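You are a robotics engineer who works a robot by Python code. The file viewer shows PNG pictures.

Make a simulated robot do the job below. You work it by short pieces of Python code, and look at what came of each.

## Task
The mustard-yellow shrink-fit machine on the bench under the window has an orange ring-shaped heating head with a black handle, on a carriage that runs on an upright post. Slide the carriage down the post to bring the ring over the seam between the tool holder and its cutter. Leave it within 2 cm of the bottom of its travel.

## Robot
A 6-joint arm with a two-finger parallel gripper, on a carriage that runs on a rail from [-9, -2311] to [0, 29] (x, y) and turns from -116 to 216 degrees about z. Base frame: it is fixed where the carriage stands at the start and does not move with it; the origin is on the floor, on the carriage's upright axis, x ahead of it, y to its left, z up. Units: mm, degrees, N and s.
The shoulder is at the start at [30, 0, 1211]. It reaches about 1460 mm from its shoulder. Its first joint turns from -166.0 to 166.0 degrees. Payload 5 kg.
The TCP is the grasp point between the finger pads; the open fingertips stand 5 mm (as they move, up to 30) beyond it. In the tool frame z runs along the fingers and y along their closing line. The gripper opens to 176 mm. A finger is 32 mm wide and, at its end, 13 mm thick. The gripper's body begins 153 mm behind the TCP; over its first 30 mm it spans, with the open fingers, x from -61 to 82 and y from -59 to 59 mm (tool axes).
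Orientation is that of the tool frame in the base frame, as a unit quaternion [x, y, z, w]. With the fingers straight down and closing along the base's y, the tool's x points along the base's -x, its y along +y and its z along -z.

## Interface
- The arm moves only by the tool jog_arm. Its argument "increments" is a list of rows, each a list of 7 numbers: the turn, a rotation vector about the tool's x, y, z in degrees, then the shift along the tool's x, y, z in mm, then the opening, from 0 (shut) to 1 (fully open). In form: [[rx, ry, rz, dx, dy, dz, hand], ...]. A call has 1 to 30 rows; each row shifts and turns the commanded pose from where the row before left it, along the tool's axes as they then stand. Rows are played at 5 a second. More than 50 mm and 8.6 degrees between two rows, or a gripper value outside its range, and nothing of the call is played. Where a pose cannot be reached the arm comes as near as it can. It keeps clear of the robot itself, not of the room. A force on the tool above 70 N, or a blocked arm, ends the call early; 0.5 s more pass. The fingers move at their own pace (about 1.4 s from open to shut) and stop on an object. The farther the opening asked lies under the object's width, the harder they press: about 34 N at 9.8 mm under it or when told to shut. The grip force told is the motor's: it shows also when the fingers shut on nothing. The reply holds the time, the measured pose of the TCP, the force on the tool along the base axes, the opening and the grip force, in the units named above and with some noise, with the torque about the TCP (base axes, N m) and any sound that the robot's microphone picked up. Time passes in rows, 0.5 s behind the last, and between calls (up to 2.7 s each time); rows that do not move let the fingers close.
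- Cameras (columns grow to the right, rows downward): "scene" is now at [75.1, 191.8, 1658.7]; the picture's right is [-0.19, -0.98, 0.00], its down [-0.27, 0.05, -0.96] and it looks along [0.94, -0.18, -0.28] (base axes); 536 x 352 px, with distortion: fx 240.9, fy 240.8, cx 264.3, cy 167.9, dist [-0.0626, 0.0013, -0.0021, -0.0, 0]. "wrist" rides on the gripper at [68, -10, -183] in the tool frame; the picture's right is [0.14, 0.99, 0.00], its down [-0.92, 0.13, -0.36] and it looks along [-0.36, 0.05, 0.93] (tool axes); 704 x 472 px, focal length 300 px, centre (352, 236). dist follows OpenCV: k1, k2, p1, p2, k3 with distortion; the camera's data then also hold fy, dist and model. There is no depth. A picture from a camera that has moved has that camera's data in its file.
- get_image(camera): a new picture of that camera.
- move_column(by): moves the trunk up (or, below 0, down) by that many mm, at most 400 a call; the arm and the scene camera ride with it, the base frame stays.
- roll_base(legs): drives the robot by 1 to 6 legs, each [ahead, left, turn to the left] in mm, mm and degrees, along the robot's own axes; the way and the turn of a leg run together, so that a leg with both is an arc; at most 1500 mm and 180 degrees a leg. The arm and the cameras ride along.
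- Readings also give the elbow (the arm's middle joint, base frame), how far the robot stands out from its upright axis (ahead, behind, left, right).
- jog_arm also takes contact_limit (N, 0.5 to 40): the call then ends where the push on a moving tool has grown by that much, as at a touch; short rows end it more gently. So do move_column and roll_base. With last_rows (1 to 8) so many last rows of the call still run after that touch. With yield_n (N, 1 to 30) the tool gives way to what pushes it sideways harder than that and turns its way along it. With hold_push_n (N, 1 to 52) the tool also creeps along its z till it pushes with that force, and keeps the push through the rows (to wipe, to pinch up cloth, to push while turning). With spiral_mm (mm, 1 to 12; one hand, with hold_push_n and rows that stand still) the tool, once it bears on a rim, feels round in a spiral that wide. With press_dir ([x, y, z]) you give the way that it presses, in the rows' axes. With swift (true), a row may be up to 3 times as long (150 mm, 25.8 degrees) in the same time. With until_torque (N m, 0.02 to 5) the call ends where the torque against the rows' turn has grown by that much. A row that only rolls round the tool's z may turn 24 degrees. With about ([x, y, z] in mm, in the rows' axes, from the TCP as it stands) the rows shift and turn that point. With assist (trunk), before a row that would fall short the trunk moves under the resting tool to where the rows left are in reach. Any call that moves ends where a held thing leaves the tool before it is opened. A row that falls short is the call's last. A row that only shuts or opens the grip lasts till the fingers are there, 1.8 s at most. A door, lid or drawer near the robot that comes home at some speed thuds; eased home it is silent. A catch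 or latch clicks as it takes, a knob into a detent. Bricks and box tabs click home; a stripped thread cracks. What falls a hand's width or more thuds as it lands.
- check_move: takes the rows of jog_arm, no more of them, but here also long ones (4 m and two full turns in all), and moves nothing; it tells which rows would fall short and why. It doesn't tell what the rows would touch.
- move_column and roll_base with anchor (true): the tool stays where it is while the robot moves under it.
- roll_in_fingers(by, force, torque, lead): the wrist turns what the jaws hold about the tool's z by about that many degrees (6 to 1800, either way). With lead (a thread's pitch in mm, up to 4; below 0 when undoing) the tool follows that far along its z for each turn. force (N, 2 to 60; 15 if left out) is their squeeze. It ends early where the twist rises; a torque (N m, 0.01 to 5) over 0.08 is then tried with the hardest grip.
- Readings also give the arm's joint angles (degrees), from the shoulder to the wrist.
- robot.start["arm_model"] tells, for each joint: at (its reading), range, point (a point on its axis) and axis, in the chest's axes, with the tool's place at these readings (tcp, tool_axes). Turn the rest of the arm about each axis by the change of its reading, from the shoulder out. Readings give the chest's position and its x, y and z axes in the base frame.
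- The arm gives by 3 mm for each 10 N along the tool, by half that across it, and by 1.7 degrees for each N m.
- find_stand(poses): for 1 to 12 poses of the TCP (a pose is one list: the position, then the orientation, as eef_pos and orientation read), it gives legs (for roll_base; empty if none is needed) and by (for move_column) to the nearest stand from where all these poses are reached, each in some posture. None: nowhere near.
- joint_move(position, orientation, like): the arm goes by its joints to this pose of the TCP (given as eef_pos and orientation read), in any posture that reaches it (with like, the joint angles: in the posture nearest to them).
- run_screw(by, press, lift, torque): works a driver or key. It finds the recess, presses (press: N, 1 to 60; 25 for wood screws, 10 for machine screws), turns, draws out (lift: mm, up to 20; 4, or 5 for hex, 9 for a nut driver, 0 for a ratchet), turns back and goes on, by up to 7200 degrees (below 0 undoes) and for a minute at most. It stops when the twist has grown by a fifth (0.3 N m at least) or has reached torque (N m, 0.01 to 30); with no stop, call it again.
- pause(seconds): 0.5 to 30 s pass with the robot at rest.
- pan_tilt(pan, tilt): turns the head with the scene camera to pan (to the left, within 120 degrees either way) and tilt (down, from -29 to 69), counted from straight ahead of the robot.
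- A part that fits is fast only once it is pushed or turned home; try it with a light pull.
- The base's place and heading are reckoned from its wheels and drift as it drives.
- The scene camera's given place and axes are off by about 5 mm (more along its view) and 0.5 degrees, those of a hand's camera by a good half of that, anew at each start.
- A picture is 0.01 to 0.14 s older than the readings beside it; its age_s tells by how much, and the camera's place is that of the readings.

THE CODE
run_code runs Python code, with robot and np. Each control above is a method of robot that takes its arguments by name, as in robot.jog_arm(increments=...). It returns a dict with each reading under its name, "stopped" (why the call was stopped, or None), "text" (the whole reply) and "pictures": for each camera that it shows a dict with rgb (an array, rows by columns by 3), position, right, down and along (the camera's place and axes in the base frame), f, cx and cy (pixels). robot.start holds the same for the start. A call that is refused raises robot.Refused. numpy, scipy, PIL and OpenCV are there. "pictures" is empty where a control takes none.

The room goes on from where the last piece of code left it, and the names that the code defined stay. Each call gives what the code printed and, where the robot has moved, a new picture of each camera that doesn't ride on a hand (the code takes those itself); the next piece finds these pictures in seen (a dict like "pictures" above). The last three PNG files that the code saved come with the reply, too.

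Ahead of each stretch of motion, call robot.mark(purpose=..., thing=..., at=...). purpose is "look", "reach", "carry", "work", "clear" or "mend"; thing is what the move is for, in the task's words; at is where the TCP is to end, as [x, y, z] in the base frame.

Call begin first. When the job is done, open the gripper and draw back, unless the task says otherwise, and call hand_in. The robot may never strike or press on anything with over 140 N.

Request:
begin()

```text
The code runs in /workdir/runs/start0.
time: 0.0
eef_pos: [773.5, -79.6, 1436.7]
orientation: [0.0, 1.0, 0.0, 0.0]
wrist_force: [0.4, 0.1, 0.5]
moment: [0.05, 0.02, 0.02]
width: 175.8
grasp_force: 0.0
joint angles: [6.1, 21.1, 0.0, 78.1, 0.0, 80.8, -6.1]
elbow: [304.4, -30.3, 1803.1]
trunk travel left (down, up): [-178.0, 172.0]
robot x, y, heading: [0.7, -0.6, -0.3]
stands out: [834.0, 247.0, 358.0, 2542.0]
chest position: [-0.2, -0.6, 1210.5]
chest axes: [[1.0, 0.0, 0.0], [0.0, 1.0, 0.0], [0.0, 0.0, 1.0]]
head pan, tilt: [-10.8, 16.1]
at 0 s; pictures: scene
```

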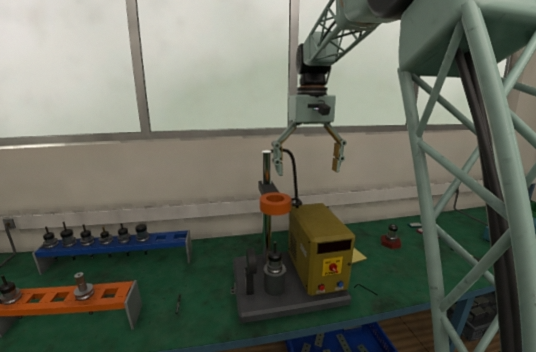

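```python
from PIL import Image
import cv2
print({k:v for k,v in robot.start.items() if k not in('pictures',)})
s=robot.get_image(camera='scene'); w=robot.get_image(camera='wrist')
S0=s['pictures']['scene']; W0=w['pictures']['wrist']
for p in (S0,W0): print({k:v for k,v in p.items() if k!='rgb'})
def save(p,name,crop=None,k=2):
    im=Image.fromarray(np.asarray(p['rgb']).astype(np.uint8))
    if crop: im=im.crop(crop)
    im=im.resize((int(im.width*k),int(im.height*k)),Image.LANCZOS); im.save(name)
save(S0,'s.png',k=2.5); save(S0,'sc.png',(210,130,370,330),k=6); save(W0,'w.png')
```

```text
{'stopped': None, 'text': 'time: 0.0\neef_pos: [773.5, -79.6, 1436.7]\norientation: [0.0, 1.0, 0.0, 0.0]\nwrist_force: [0.4, 0.1, 0.5]\nmoment: [0.05, 0.02, 0.02]\nwidth: 175.8\ngrasp_force: 0.0\njoint angles: [6.1, 21.1, 0.0, 78.1, 0.0, 80.8, -6.1]\nelbow: [304.4, -30.3, 1803.1]\ntrunk travel left (down, up): [-178.0, 172.0]\nrobot x, y, heading: [0.7, -0.6, -0.3]\nstands out: [834.0, 247.0, 358.0, 2542.0]\nchest position: [-0.2, -0.6, 1210.5]\nchest axes: [[1.0, 0.0, 0.0], [0.0, 1.0, 0.0], [0.0, 0.0, 1.0]]\nhead pan, tilt: [-10.8, 16.1]', 'time': 0.0, 'eef_pos': [773.5, -79.6, 1436.7], 'orientation': [0.0, 1.0, 0.0, 0.0], 'wrist_force': [0.4, 0.1, 0.5], 'moment': [0.05, 0.02, 0.02], 'width': 175.8, 'grasp_force': 0.0, 'joint angles': [6.1, 21.1, 0.0, 78.1, 0.0, 80.8, -6.1], 'elbow': [304.4, -30.3, 1803.1], 'trunk travel left (down, up)': [-178.0, 172.0], 'robot x, y, heading': [0.7, -0.6, -0.3], 'stands out': [834.0, 247.0, 358.0, 2542.0], 'chest position': [-0.2, -0.6, 1210.5], 'chest axes': [[1.0, 0.0, 0.0], [0.0, 1.0, 0.0], [0.0, 0.0, 1.0]], 'head pan, tilt': [-10.8, 16.1], 'arm_model': {'at': [6.08, 21.1, 0.0, 78.15, 0.0, 80.75, -6.08], 'range': [[-164.0, 164.0], [-84.0, 118.0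], [0.0, 0.0], [2.0, 147.0], [-164.0, 164.0], [-115.0, 115.0], [-172.0, 172.0]], 'point': [[30.0, 0.0, -178.0], [30.0, 0.0, 0.0], [99.8, -7.4, 181.8], [304.3, -29.2, 589.9], [459.2, -45.7, 610.1], [773.1, -79.1, 558.7], [773.1, -79.1, 488.7]], 'axis': [[0.0, 0.0, -1.0], [0.1059, 0.9944, 0.0], [0.0, 0.0, 0.0], [0.1059, 0.9944, 0.0], [0.9815, -0.1045, -0.1607], [0.1058, 0.9944, 0.0], [0.0001, 0.0, -1.0]], 'slides': [False, False, False, False, False, False, False], 'tcp': [773.2, -79.1, 225.7], 'tool_axes': [[-1.0, -0.0001, -0.0001], [-0.0001, 1.0, 0.0], [0.0001, 0.0, -1.0]]}}
{'position': array([  75.1,  191.8, 1658.7]), 'right': array([-0.1879, -0.9822,  0.    ]), 'down': array([-0.2722,  0.0521, -0.9608]), 'along': array([ 0.9437, -0.1806, -0.2772]), 'f': 240.9, 'cx': 264.3, 'cy': 167.9, 'fy': 240.8, 'dist': array([-0.0626,  0.0013, -0.0021, -0.    ,  0.    ]), 'model': 'radial', 'age_s': 0.017}
{'position': array([ 704.2,  -89. , 1619.6]), 'right': array([-1.397e-01,  9.902e-01, -5.000e-04]), 'down': array([0.9232, 0.1304, 0.3614]), 'along': array([ 0.3579,  0.0501, -0.9324]), 'f': 300.4, 'cx': 352.0, 'cy': 236.0, 'age_s': 0.045}
at 0 s; pictures: s.png, sc.png, w.png
```

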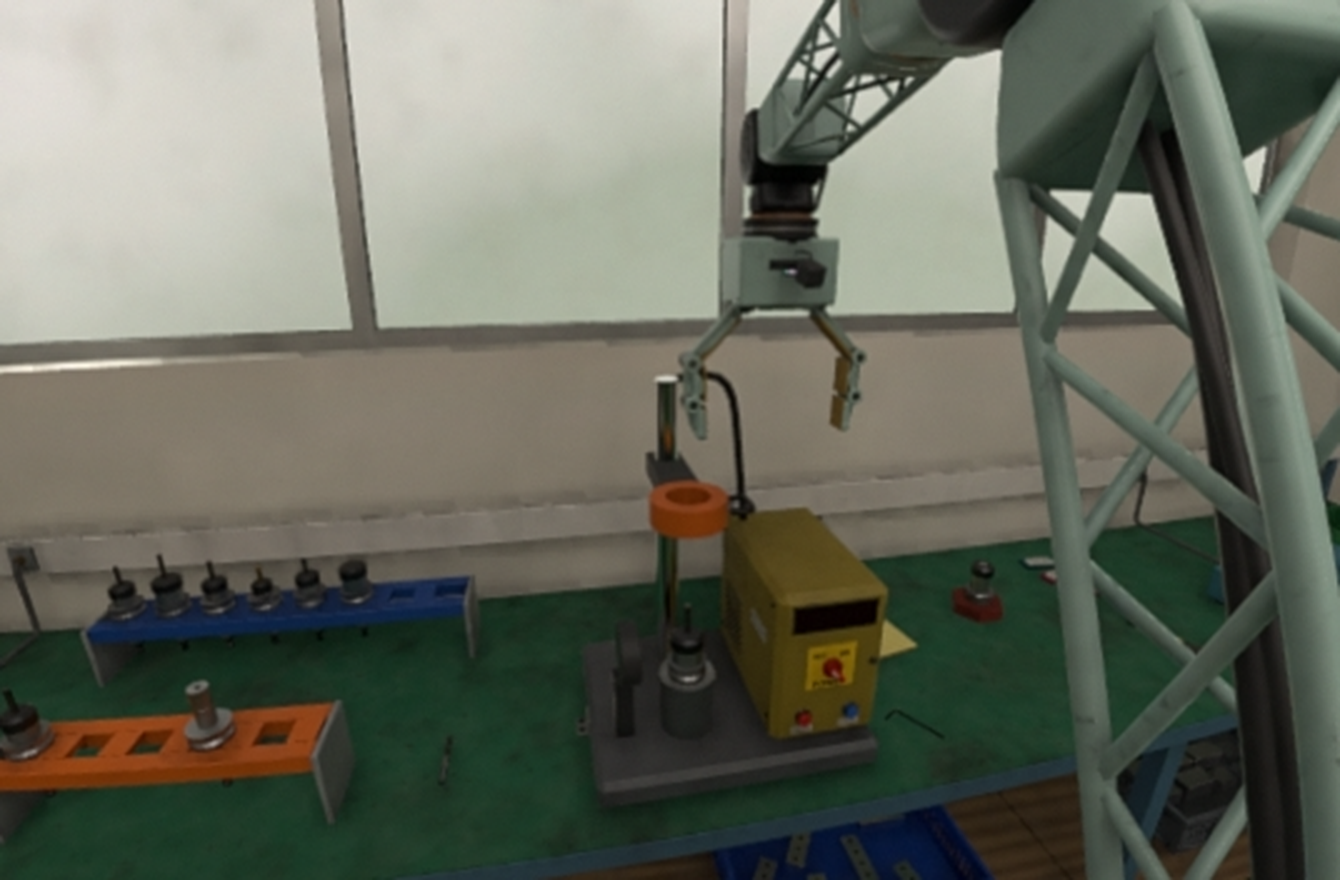

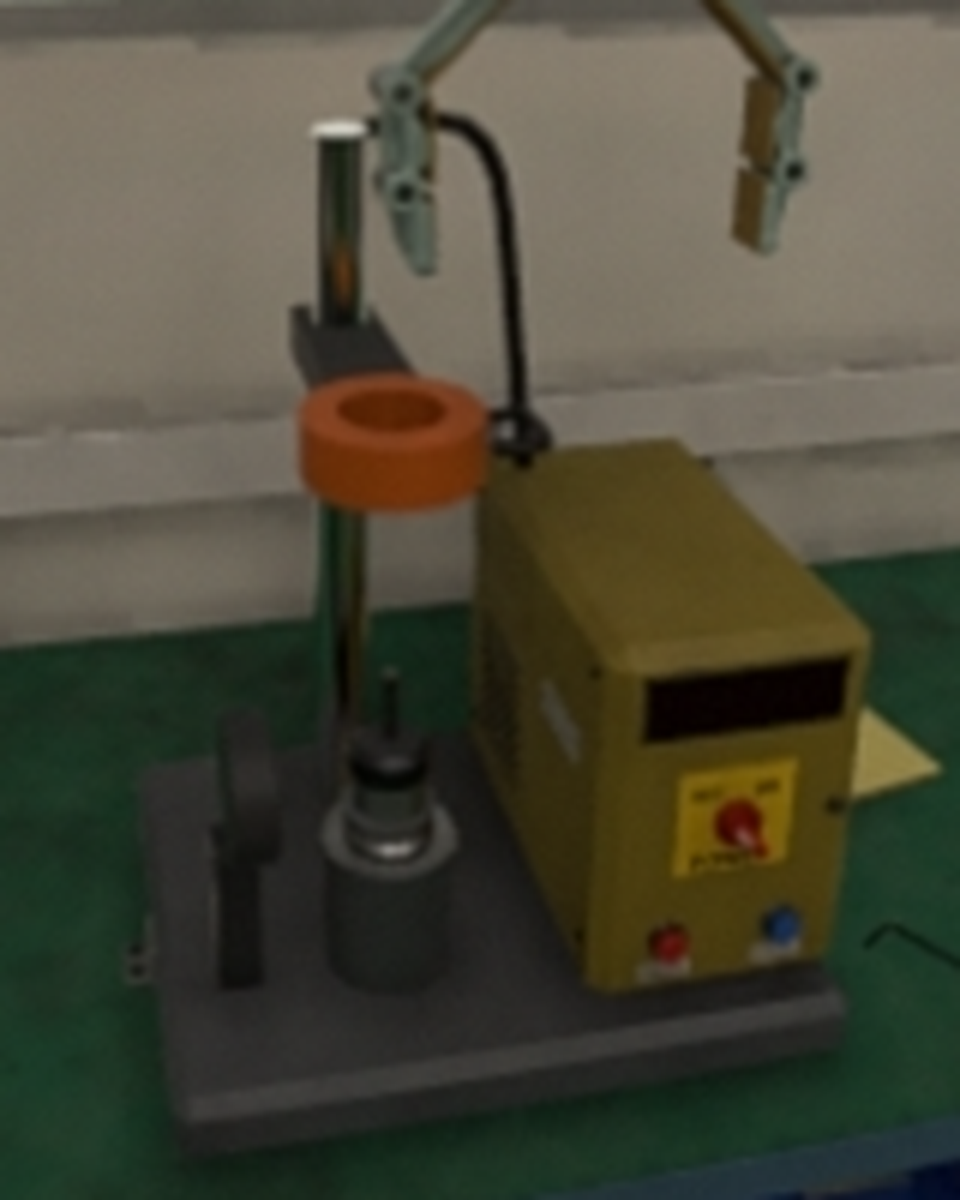

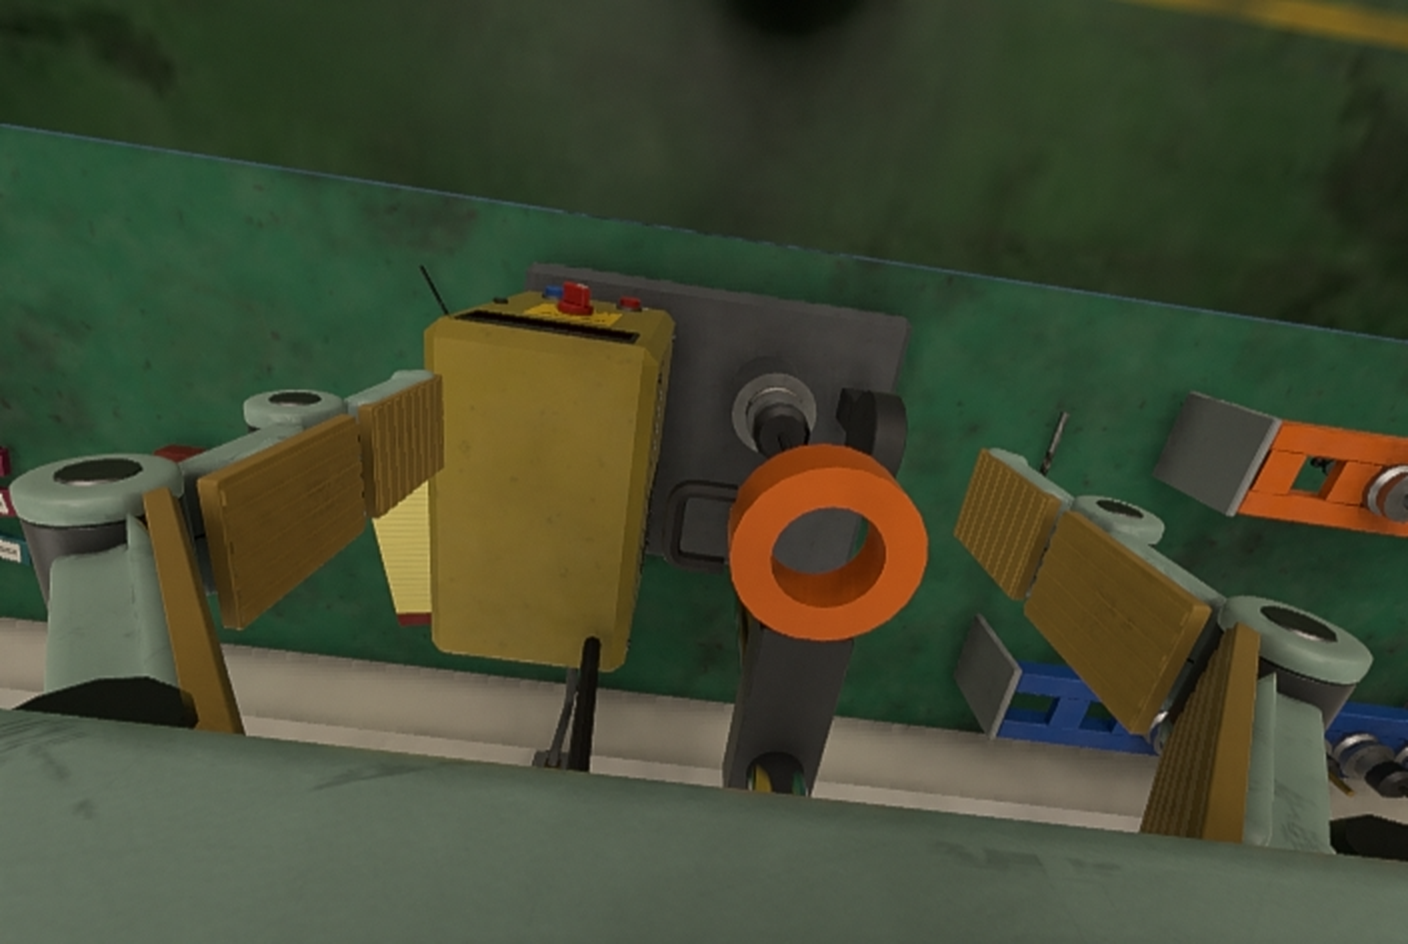

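```python
def grab(cam,n=8):
    ps=[robot.get_image(camera=cam)['pictures'][cam] for i in range(n)]
    p=dict(ps[-1]); p['rgb']=np.mean([np.asarray(q['rgb']).astype(float) for q in ps],0)
    for k in('position','right','down','along'): p[k]=np.mean([q[k] for q in ps],0)
    return p
def save(p,name,crop=None,k=2,gamma=1.0,grid=0):
    a=np.asarray(p['rgb']).astype(float); a=255*(a/255)**gamma
    im=Image.fromarray(a.clip(0,255).astype(np.uint8))
    if crop is None: crop=(0,0,im.width,im.height)
    im=im.crop(crop)
    im=im.resize((int(im.width*k),int(im.height*k)),Image.BICUBIC)
    if grid:
        from PIL import ImageDraw
        d=ImageDraw.Draw(im)
        for u in range((crop[0]//grid+1)*grid,crop[2],grid):
            x=(u+.5-crop[0])*k; d.line([(x,0),(x,10)],fill='cyan'); d.text((x+2,10),str(u),fill='cyan')
        for v in range((crop[1]//grid+1)*grid,crop[3],grid):
            y=(v+.5-crop[1])*k; d.line([(0,y),(10,y)],fill='cyan'); d.text((12,y-5),str(v),fill='cyan')
    im.save(name)
S0=grab('scene',12); W0=grab('wrist',12)
save(S0,'sc.png',(240,140,330,230),k=12,gamma=.6,grid=10); save(S0,'sc2.png',(225,220,325,320),k=11,gamma=.6,grid=10); save(W0,'w.png',(290,160,490,410),k=5,gamma=.6,grid=10)
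```

```text
at 0 s; pictures: sc.png, sc2.png, w.png
```

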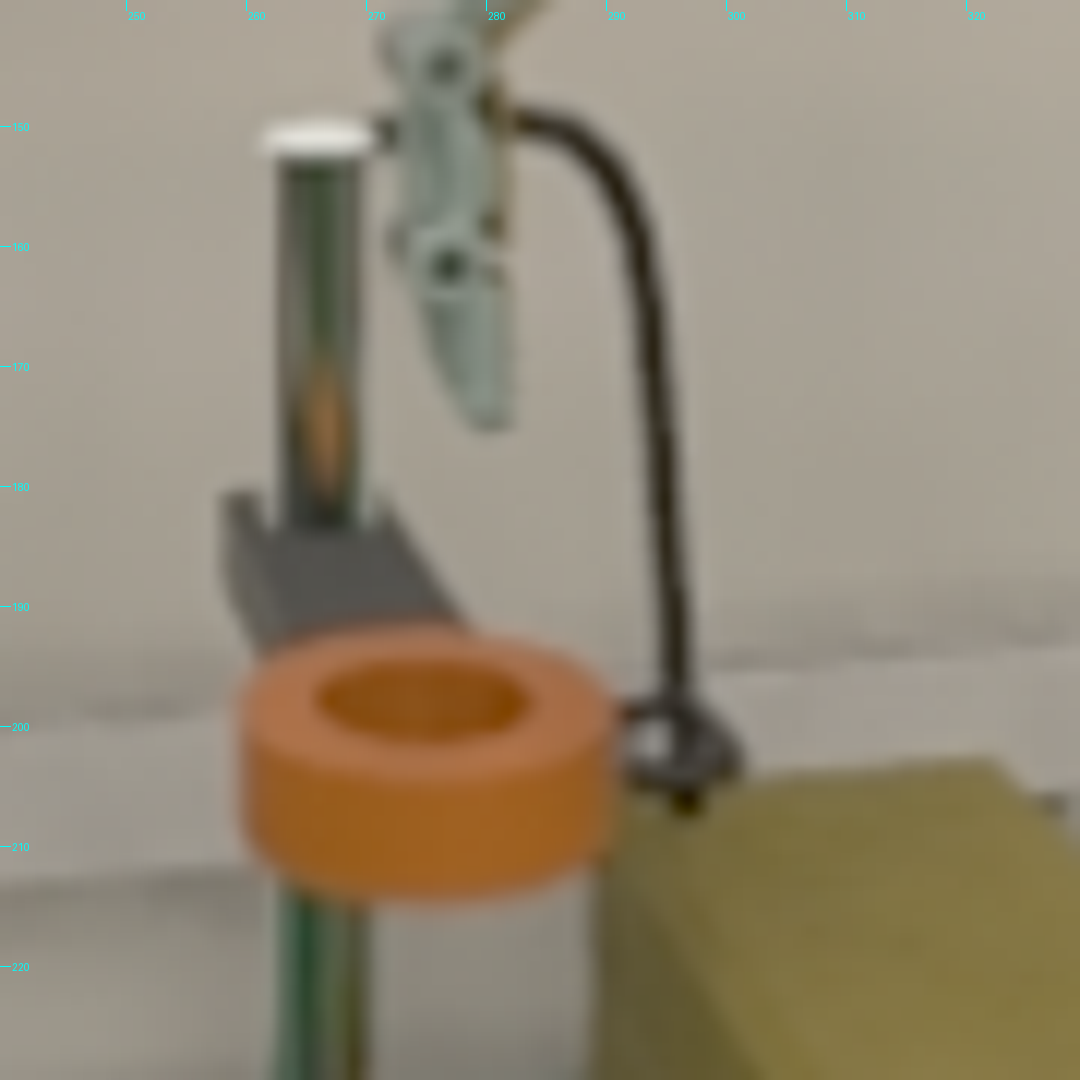

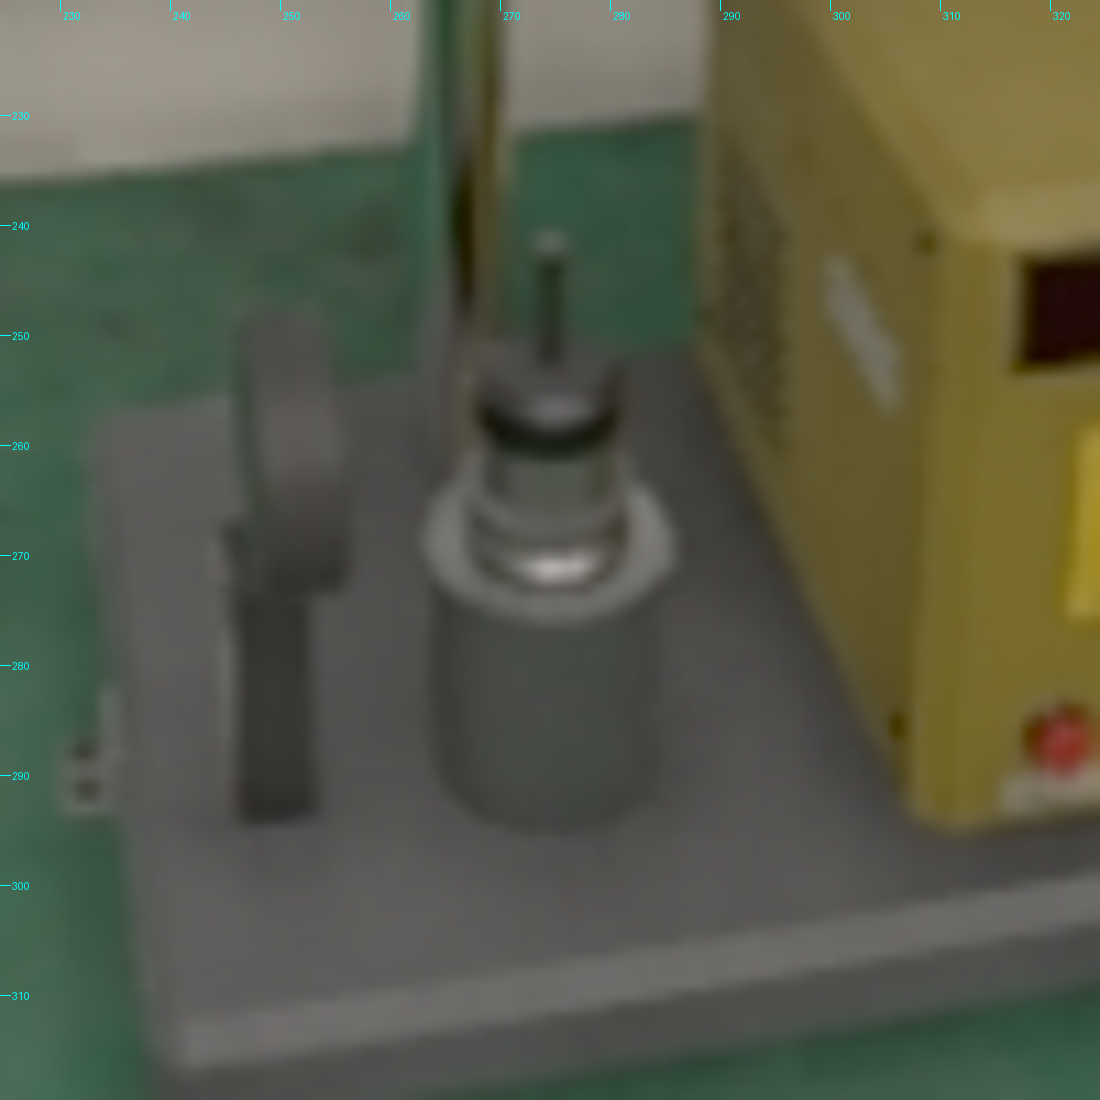

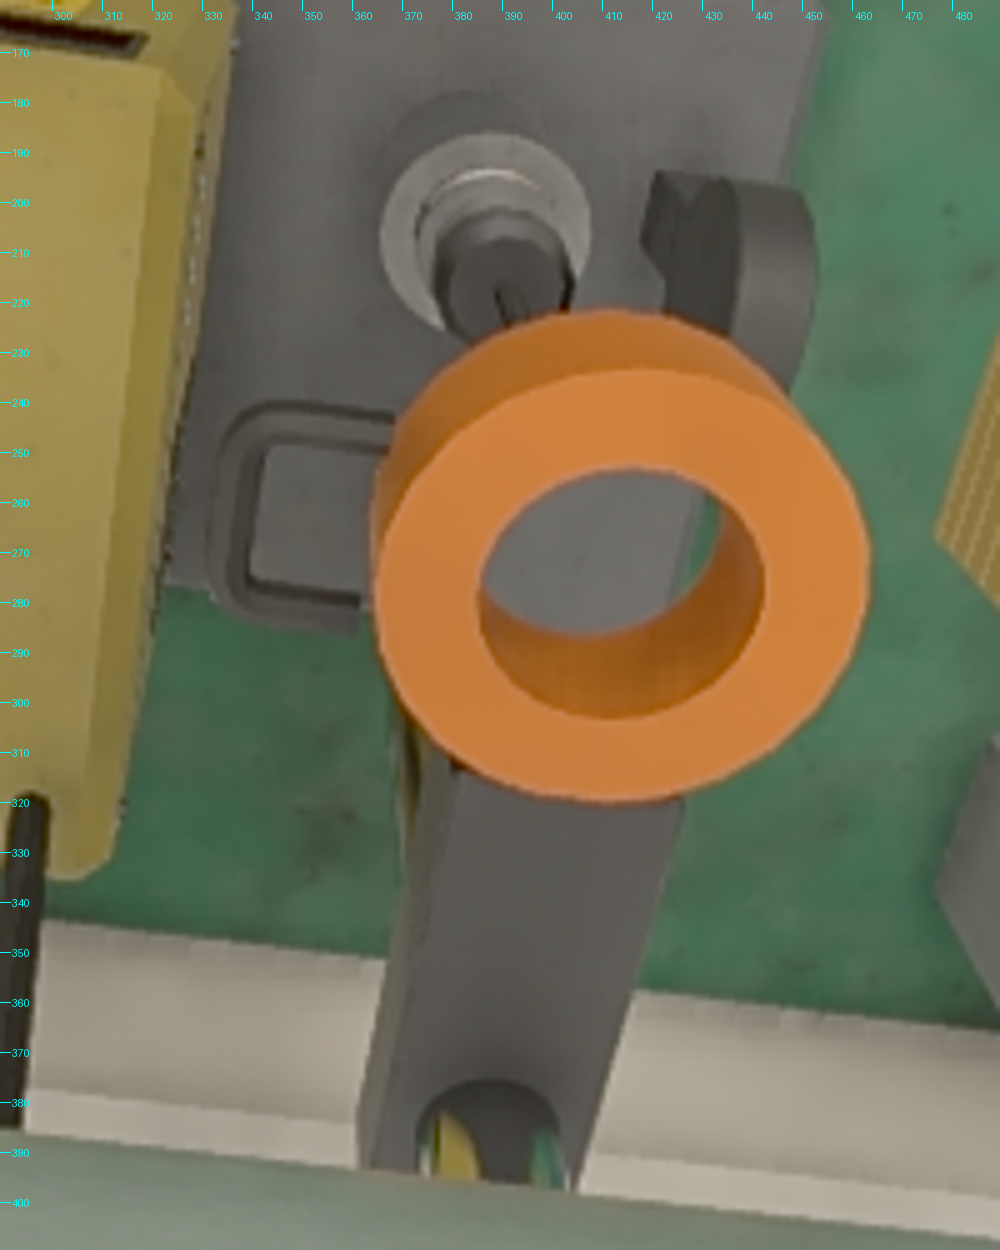

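```python
def ray(p,u,v):
    if 'dist' in p:
        K=np.array([[p['f'],0,p['cx']],[0,p['fy'],p['cy']],[0,0,1.]])
        x,y=cv2.undistortPoints(np.array([[[u,v]]],float),K,np.array(p['dist'],float))[0,0]
    else: x,y=(u-p['cx'])/p['f'],(v-p['cy'])/p['f']
    d=x*np.array(p['right'])+y*np.array(p['down'])+np.array(p['along'])
    return np.array(p['position'],float),d/np.linalg.norm(d)
def proj(p,P):
    P=np.atleast_2d(P)-np.array(p['position'])
    c=np.stack([P@np.array(p['right']),P@np.array(p['down']),P@np.array(p['along'])],1)
    K=np.array([[p['f'],0,p['cx']],[0,p.get('fy',p['f']),p['cy']],[0,0,1.]])
    return cv2.projectPoints(c,np.zeros(3),np.zeros(3),K,np.array(p.get('dist',np.zeros(5)),float))[0][:,0]
def tri(*rs):
    A=np.zeros((3,3));b=np.zeros(3)
    for o,d in rs:
        M=np.eye(3)-np.outer(d,d);A+=M;b+=M@o
    P=np.linalg.solve(A,b)
    return P.round(1),[round(float(np.linalg.norm(np.cross(P-o,d))),1) for o,d in rs]
def onz(p,u,v,z):
    o,d=ray(p,u,v);return (o+d*(z-o[2])/d[2]).round(1)
def onax(p,u,v,ax,z):
    o,d=ray(p,u,v);return (o+d*(z-o[ax])/d[ax]).round(1)
print('ring top',tri(ray(S0,274.7,197.8),ray(W0,413.8,278)))
print('handle near corner',tri(ray(S0,299,203.5),ray(W0,341,245)))
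print('seam',tri(ray(S0,274.4,252.5),ray(W0,390.5,218)))
print('pot top',tri(ray(S0,274.4,269),ray(W0,386.7,206.5)))
print('base FL corner',tri(ray(S0,240.5,313),ray(W0,453,161)))
print('red button',tri(ray(S0,321,287),ray(W0,314.5,151)))
print('housing top FL',tri(ray(S0,313.5,237.5),ray(W0,321.5,173)))
print('housing top BR',tri(ray(S0,322,203),ray(W0,218,324)))
print('cable foot',tri(ray(S0,296.5,206.5),ray(W0,296,319.5)))
print('post front on carriage',tri(ray(S0,266.3,184),ray(W0,388,375.5)))
```

```text
ring top (array([ 862.4,    4.1, 1313.3]), [1.5, 1.5])
handle near corner (array([ 843.1,  -83.4, 1291. ]), [0.8, 0.8])
seam (array([ 863.6,    3.7, 1079.7]), [3.4, 3.4])
pot top (array([ 862.3,    3.8, 1002.2]), [4.3, 4.3])
base FL corner (array([759. , 152.2, 908.5]), [2.5, 2.5])
red button (array([ 775.7, -163.4,  957. ]), [4.0, 4.0])
housing top FL (array([ 781.7, -122.9, 1181.3]), [0.1, 0.1])
housing top BR (array([1078.7, -283.8, 1170.3]), [2.8, 2.8])
cable foot (array([1039.4, -141.8, 1183.2]), [1.5, 1.5])
post front on carriage (array([1014.4,    3.4, 1311.5]), [0.0, 0.0])
at 0 s; pictures: none, as the robot has not moved
```

```python
for n,uv in dict(ringL=(364.5,278),ringR=(463.5,272),ringF=(418,233),ringB=(410,319.7),inL=(385,278),inR=(442.7,275),armL=(382,313),armR=(426,320),armL2=(363.5,392),armR2=(405,396)).items(): print(n,onz(W0,*uv,1313))
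print('ring bottom front', onax(S0,275.5,214.7,0,806), 'top front',onax(S0,275,204.3,0,806))
for z in (1285,1291,1297):
  print(z)
  for n,uv in dict(outer=(332,262),inner=(341,263),nearout=(355,240.5),nearin=(355,249),farin=(350,277),farout=(350,285.5),endfar=(361,284),endnear=(368,245)).items(): print(' ',n,onz(W0,*uv,z))
print('housing')
for uv in [(329,181),(311,332),(320,262)]: print(onz(W0,*uv,1168))
for uv in [(321,175),(306.5,320),(218,170),(218,322)]: print(onz(W0,*uv,1181))
for uv in [(337,161),(323,276)]: print(onz(W0,*uv,912))
print('disc', tri(ray(S0,250,248),ray(W0,440,238)), tri(ray(S0,249.5,294),ray(W0,426,194)))
print('cutter top',onax(S0,274.5,241.5,0,862),'post top',onax(S0,266,151,0,1030))
print('holder', onax(S0,274.5,252.5,0,862))
save(W0,'w.png',(315,225,385,300),k=14,gamma=.5,grid=5)
```

```text
ringL [ 871.5  -50.9 1313. ]
ringR [ 847.9   60.4 1313. ]
ringF [ 808.3   -1.8 1313. ]
ringB [ 921.    13.3 1313. ]
inL [ 868.2  -27.4 1313. ]
inR [ 855.    37.7 1313. ]
armL [ 916.2  -22.4 1313. ]
armR [ 918.7   32.9 1313. ]
armL2 [1046.7  -24.9 1313. ]
armR2 [1046.    32.9 1313. ]
ring bottom front [ 806.    12.6 1273.6] top front [ 806.    14.9 1313.1]
1285
  outer [ 870.2  -90.7 1285. ]
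  inner [ 870.   -79.5 1285. ]
  nearout [ 837.9  -66.6 1285. ]
  nearin [ 848.9  -65.  1285. ]
  farin [ 887.9  -65.8 1285. ]
  farout [ 900.1  -64.1 1285. ]
  endfar [ 895.9  -50.5 1285. ]
  endnear [ 841.5  -50.2 1285. ]
1291
  outer [ 867.2  -90.7 1291. ]
  inner [ 867.1  -79.7 1291. ]
  nearout [ 835.5  -67.  1291. ]
  nearin [ 846.3  -65.5 1291. ]
  farin [ 884.6  -66.2 1291. ]
  farout [ 896.6  -64.5 1291. ]
  endfar [ 892.5  -51.2 1291. ]
  endnear [ 839.   -50.9 1291. ]
1297
  outer [ 864.3  -90.6 1297. ]
  inner [ 864.1  -79.8 1297. ]
  nearout [ 833.1  -67.4 1297. ]
  nearin [ 843.7  -65.9 1297. ]
  farin [ 881.3  -66.6 1297. ]
  farout [ 893.  -65. 1297.]
  endfar [ 889.1  -51.9 1297. ]
  endnear [ 836.6  -51.6 1297. ]
housing
[ 794.5 -111.4 1168. ]
[1075.7 -113.  1168. ]
[ 931.1 -111.1 1168. ]
[ 784.8 -123.3 1181. ]
[1040.4 -122.5 1181. ]
[ 798.5 -271.2 1181. ]
[1066.5 -276.5 1181. ]
[ 797.2 -111.1  912. ]
[1099.8 -111.5  912. ]
disc (array([ 882.4,   97.6, 1100.7]), [3.8, 3.8]) (array([843.3, 107.7, 909.8]), [2.6, 2.6])
cutter top [8.6200e+02 1.1000e+00 1.1292e+03] post top [1030.     1.9 1450.4]
holder [8.6200e+02 4.0000e-01 1.0789e+03]
at 0 s; pictures: w.png
```

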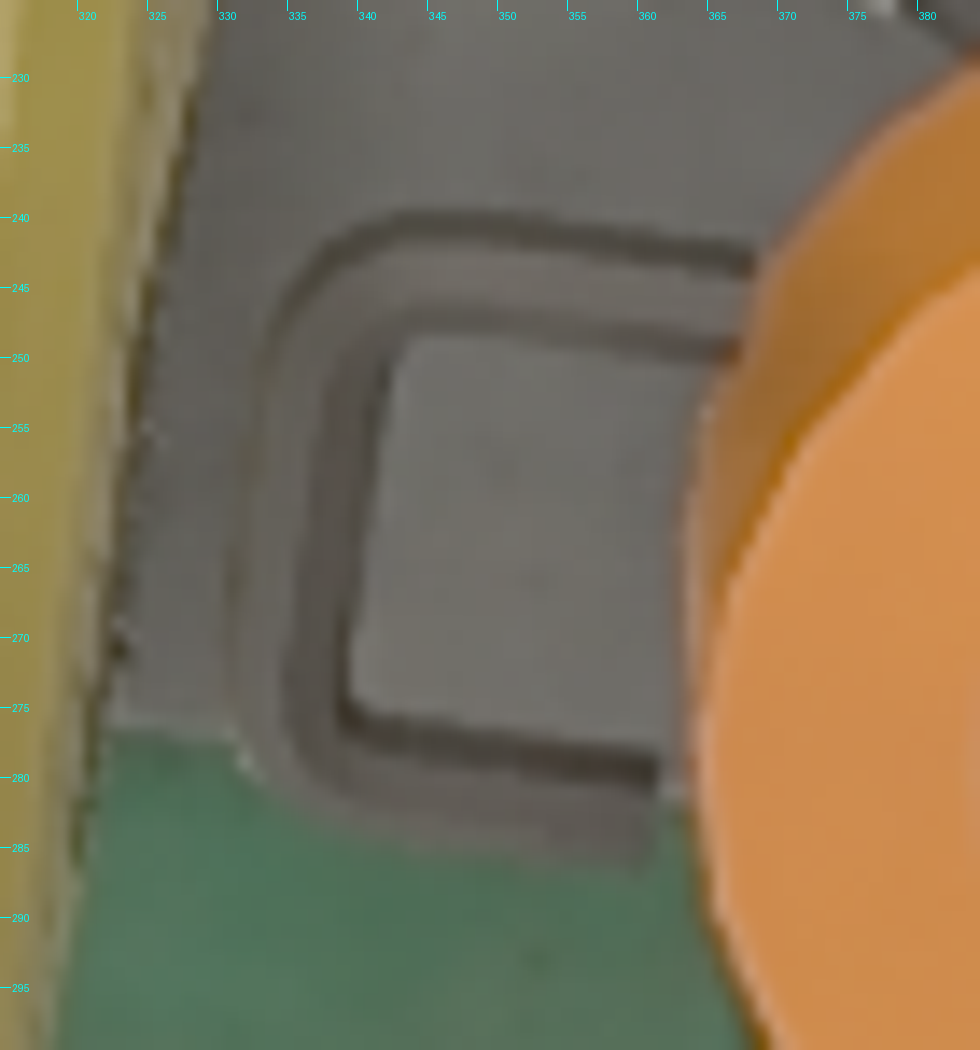

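```python
from scipy.spatial.transform import Rotation as R, Slerp
def rows_from(p0,R0,poses):
    rows=[];p=np.array(p0,float);Rc=R0
    for P,Rn,h in poses:
        rv=(Rc.inv()*Rn).as_rotvec(degrees=True); d=Rc.inv().apply(np.array(P)-p)
        rows.append([*map(float,rv),*map(float,d),float(h)]);p=np.array(P,float);Rc=Rn
    return rows
def ss(t): return t*t*(3-2*t)
p0=np.array(robot.start['eef_pos']);R0=R.from_quat(robot.start['orientation'])
Rg=R.from_matrix(np.array([[0,1,0],[1,0,0],[0,0,-1.]]).T)
p1=np.array([865,-70,1365.])
sl=Slerp([0,1],R.concatenate([R0,Rg]));N=17
poses=[]
for i in range(1,N+1):
    t=i/N;s_=ss(t);P=p0+(p1-p0)*s_;P[2]=p0[2]+(p1[2]-p0[2])*ss(t**1.5)
    poses.append((P,sl(s_),1+(0.55-1)*s_))
rows=rows_from(p0,R0,poses)
print(np.round(rows,1))
c=robot.check_move(increments=rows+[[0,0,0,0,0,70,.55],[0,0,0,0,0,260,.55]]);print(c['text'])
```

```text
[[ 0.   0.   0.9 -0.9  0.1  0.   1. ]
 [ 0.   0.   2.5 -2.6  0.3  0.3  1. ]
 [ 0.   0.   4.  -4.   0.7  0.8  1. ]
 [ 0.   0.   5.2 -5.2  1.2  1.5  0.9]
 [ 0.   0.   6.2 -6.   2.   2.3  0.9]
 [ 0.   0.   6.9 -6.4  3.   3.2  0.9]
 [ 0.   0.   7.5 -6.5  4.   4.2  0.8]
 [ 0.   0.   7.8 -6.2  5.1  5.2  0.8]
 [ 0.   0.   7.9 -5.5  5.9  6.1  0.8]
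 [ 0.   0.   7.8 -4.6  6.5  6.9  0.7]
 [ 0.   0.   7.5 -3.5  6.8  7.4  0.7]
 [ 0.   0.   6.9 -2.4  6.7  7.7  0.6]
 [ 0.   0.   6.2 -1.4  6.2  7.6  0.6]
 [ 0.   0.   5.2 -0.6  5.3  7.   0.6]
 [ 0.   0.   4.  -0.1  4.1  5.8  0.6]
 [ 0.   0.   2.5  0.1  2.6  4.1  0.6]
 [ 0.   0.   0.9  0.1  0.9  1.5  0.6]]
every row is in reach
at 0 s; pictures: scene
```

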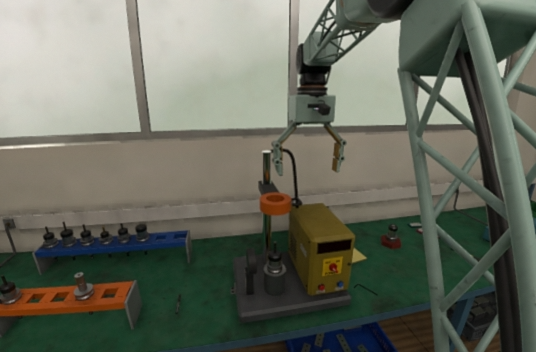

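```python
robot.mark(purpose='reach',thing='black handle of the heating head',at=[865,-70,1297])
r=robot.jog_arm(increments=rows);print(r['text'])
S1=grab('scene',8);W1=grab('wrist',8)
save(S1,'sc.png',(220,100,370,320),k=5,gamma=.7,grid=10); save(W1,'w.png',k=2,gamma=.7,grid=20)
```

```text
time: 4.0
eef_pos: [863.0, -69.5, 1362.9]
orientation: [0.705, 0.709, -0.003, 0.0]
wrist_force: [0.3, -0.9, -0.6]
moment: [-0.02, 0.0, 0.01]
width: 96.6
grasp_force: 0.0
joint angles: [4.7, 30.5, 0.0, 71.1, -0.2, 78.7, 85.1]
elbow: [396.0, -31.0, 1747.0]
joints allow a turn about the tool's z of: [80.0, -250.0]
trunk travel left (down, up): [-178.0, 172.0]
robot x, y, heading: [0.7, -0.6, -0.3]
stands out: [943.0, 247.0, 358.0, 2542.0]
chest position: [-0.2, -0.6, 1210.5]
chest axes: [[1.0, 0.0, 0.0], [0.0, 1.0, 0.0], [0.0, 0.0, 1.0]]
head pan, tilt: [-10.8, 16.1]
at 4 s; pictures: scene, sc.png, w.png
```

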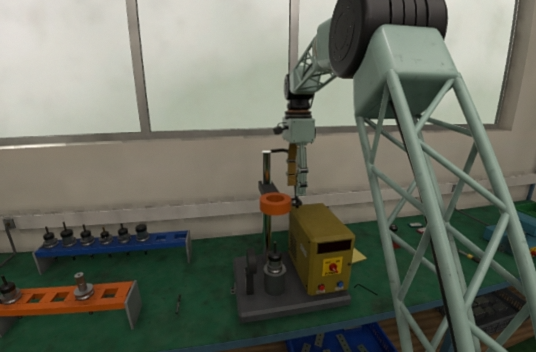

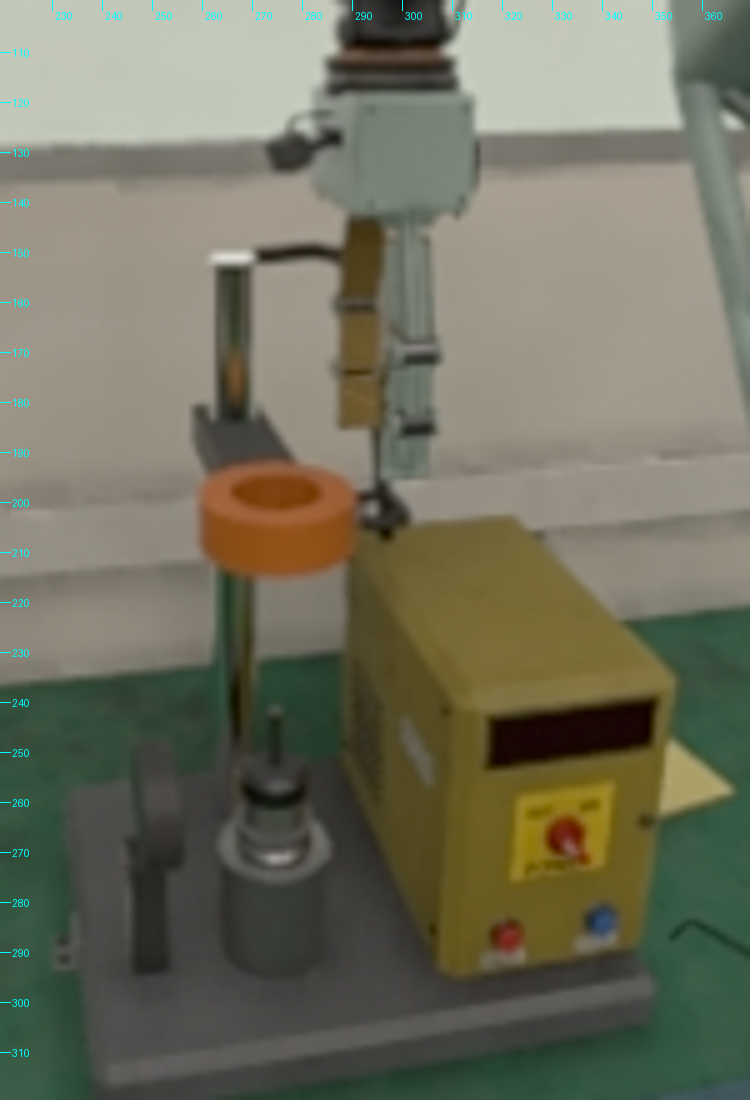

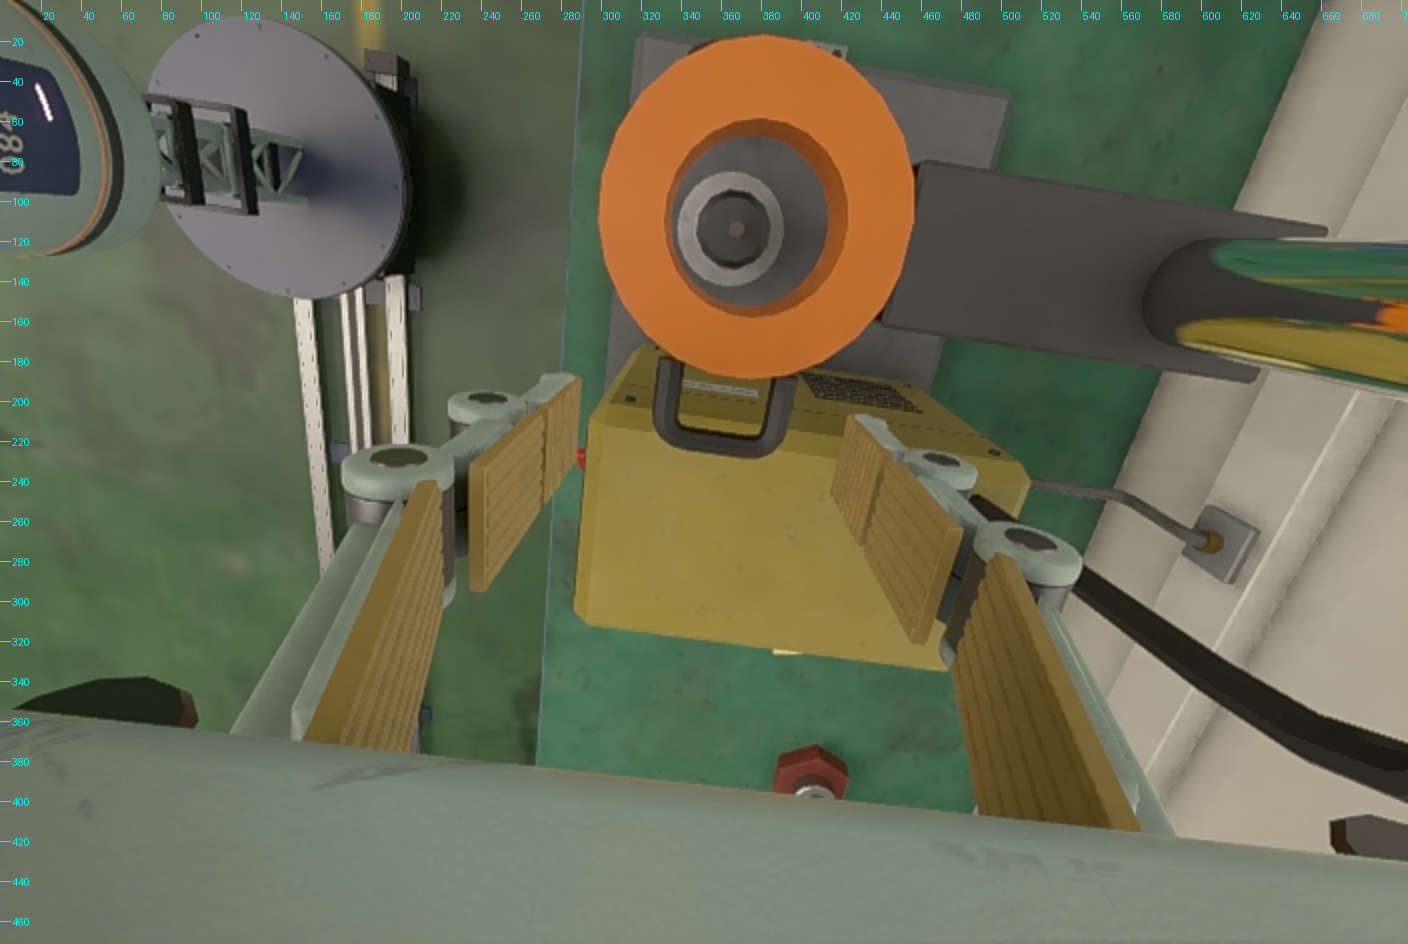

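```python
print({k:v for k,v in W1.items() if k!='rgb'})
for n,uv in dict(nearout=(327,195),nearin=(339,197),farin=(383,202),farout=(395,203),outer=(358,226),inner=(360,215.5)).items(): print(n,onz(W1,*uv,1293))
print('inner corners',tri(ray(W0,343,248.5),ray(W1,338.5,212.5)),tri(ray(W0,339.8,275),ray(W1,380,217.5)))
for uv in [(299.5,105),(456.5,100),(380,17),(375,188)]: print(onz(W1,*uv,1313))
# finger tips
print('near tip',onax(W1,289,187,0,863-48.3),'far tip',onax(W1,422,206,0,863+48.3),onax(W1,414.5,246,0,863+48.3),'pad top',onax(W1,441,224,0,863+48.3))
print('housing',onz(W1,320,208,1168),onz(W1,505,229,1168))
save(W1,'w.png',(260,160,460,280),k=6,gamma=.7,grid=10)
```

```text
{'position': array([ 8.5540e+02, -4.0000e-01,  1.5474e+03]), 'right': array([ 0.9899,  0.1419, -0.0034]), 'down': array([ 0.1334, -0.9212,  0.3657]), 'along': array([ 0.0488, -0.3625, -0.9307]), 'f': 300.4, 'cx': 352.0, 'cy': 236.0, 'age_s': 0.043}
nearout [ 842.   -64.9 1293. ]
nearin [ 852.4  -65.2 1293. ]
farin [ 890.9  -64.1 1293. ]
farout [ 901.5  -63.5 1293. ]
outer [ 872.7  -89.2 1293. ]
inner [ 873.   -79.2 1293. ]
inner corners (array([ 852.7,  -80.9, 1282.4]), [1.8, 1.8]) (array([ 891.1,  -80.4, 1280.5]), [2.3, 2.3])
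[ 816.2    2.7 1313. ]
[ 926.5   21.8 1313. ]
[ 864.    62.7 1313. ]
[ 879.9  -48.8 1313. ]
near tip [ 814.7  -54.9 1324.3] far tip [ 911.3  -50.3 1344.1] [ 911.3  -78.8 1349.2] pad top [ 911.3  -47.5 1390.3]
housing [ 828.2 -115.2 1168. ] [1077.1 -108.8 1168. ]
at 4 s; pictures: w.png
```

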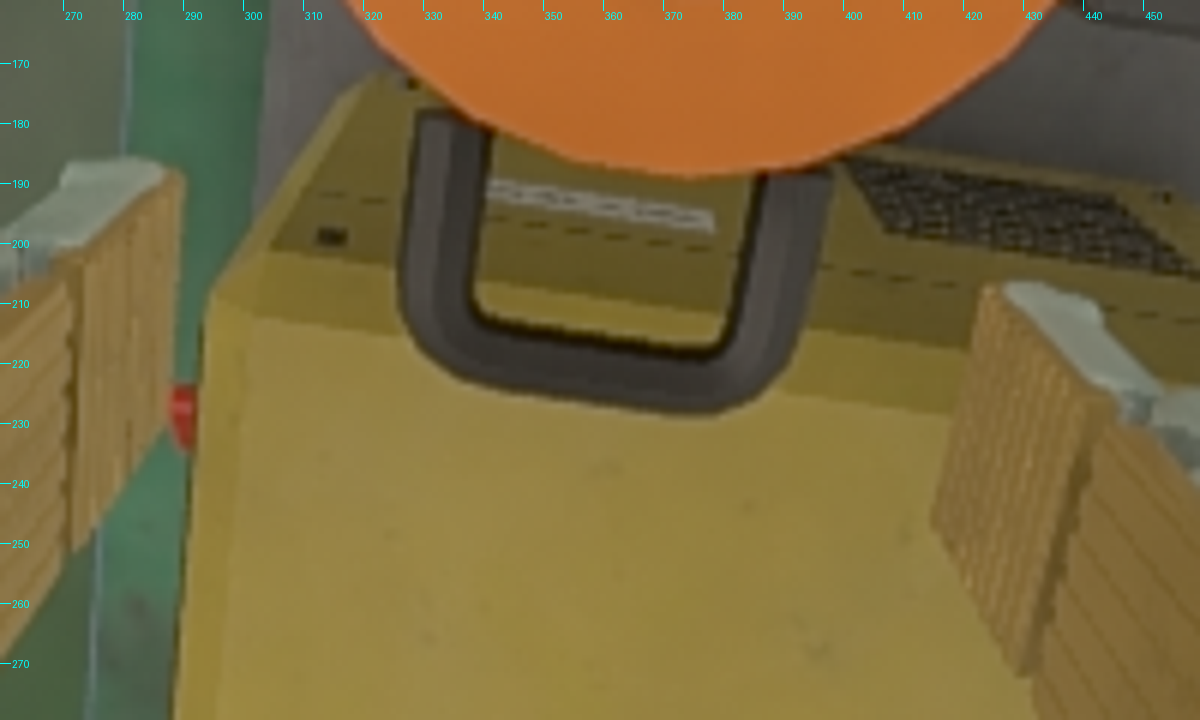

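```python
p2=np.array([872,-70.5,1291.]);N=8
poses=[]
for i in range(1,N+1):
    t=i/N;P=p1+(p2-p1)*ss(min(1,t*1.5));P[2]=p1[2]+(p2[2]-p1[2])*ss(t);poses.append((P,Rg,.55))
robot.mark(purpose='reach',thing='black handle of the heating head',at=p2.tolist())
r=robot.jog_arm(increments=rows_from(p1,Rg,poses));print(r['text'])
W2=grab('wrist',4);S2=grab('scene',6)
save(S2,'sc.png',(220,100,370,320),k=5,gamma=.7,grid=10); save(W2,'w.png',k=2,gamma=.7,grid=20)
```

```text
time: 6.0
eef_pos: [872.0, -70.3, 1289.9]
orientation: [0.705, 0.709, -0.003, -0.001]
wrist_force: [0.5, -0.2, -0.6]
moment: [-0.04, 0.0, 0.04]
width: 96.6
grasp_force: 0.0
joint angles: [4.7, 32.5, 0.0, 76.6, -0.2, 71.2, 85.1]
elbow: [418.4, -30.6, 1733.6]
joints allow a turn about the tool's z of: [80.0, -250.0]
trunk travel left (down, up): [-178.0, 172.0]
robot x, y, heading: [0.7, -0.6, -0.3]
stands out: [951.0, 247.0, 358.0, 2542.0]
chest position: [-0.1, -0.6, 1210.5]
chest axes: [[1.0, 0.0, -0.0001], [0.0, 1.0, 0.0], [0.0001, 0.0, 1.0]]
head pan, tilt: [-10.8, 16.1]
at 6 s; pictures: scene, sc.png, w.png
```

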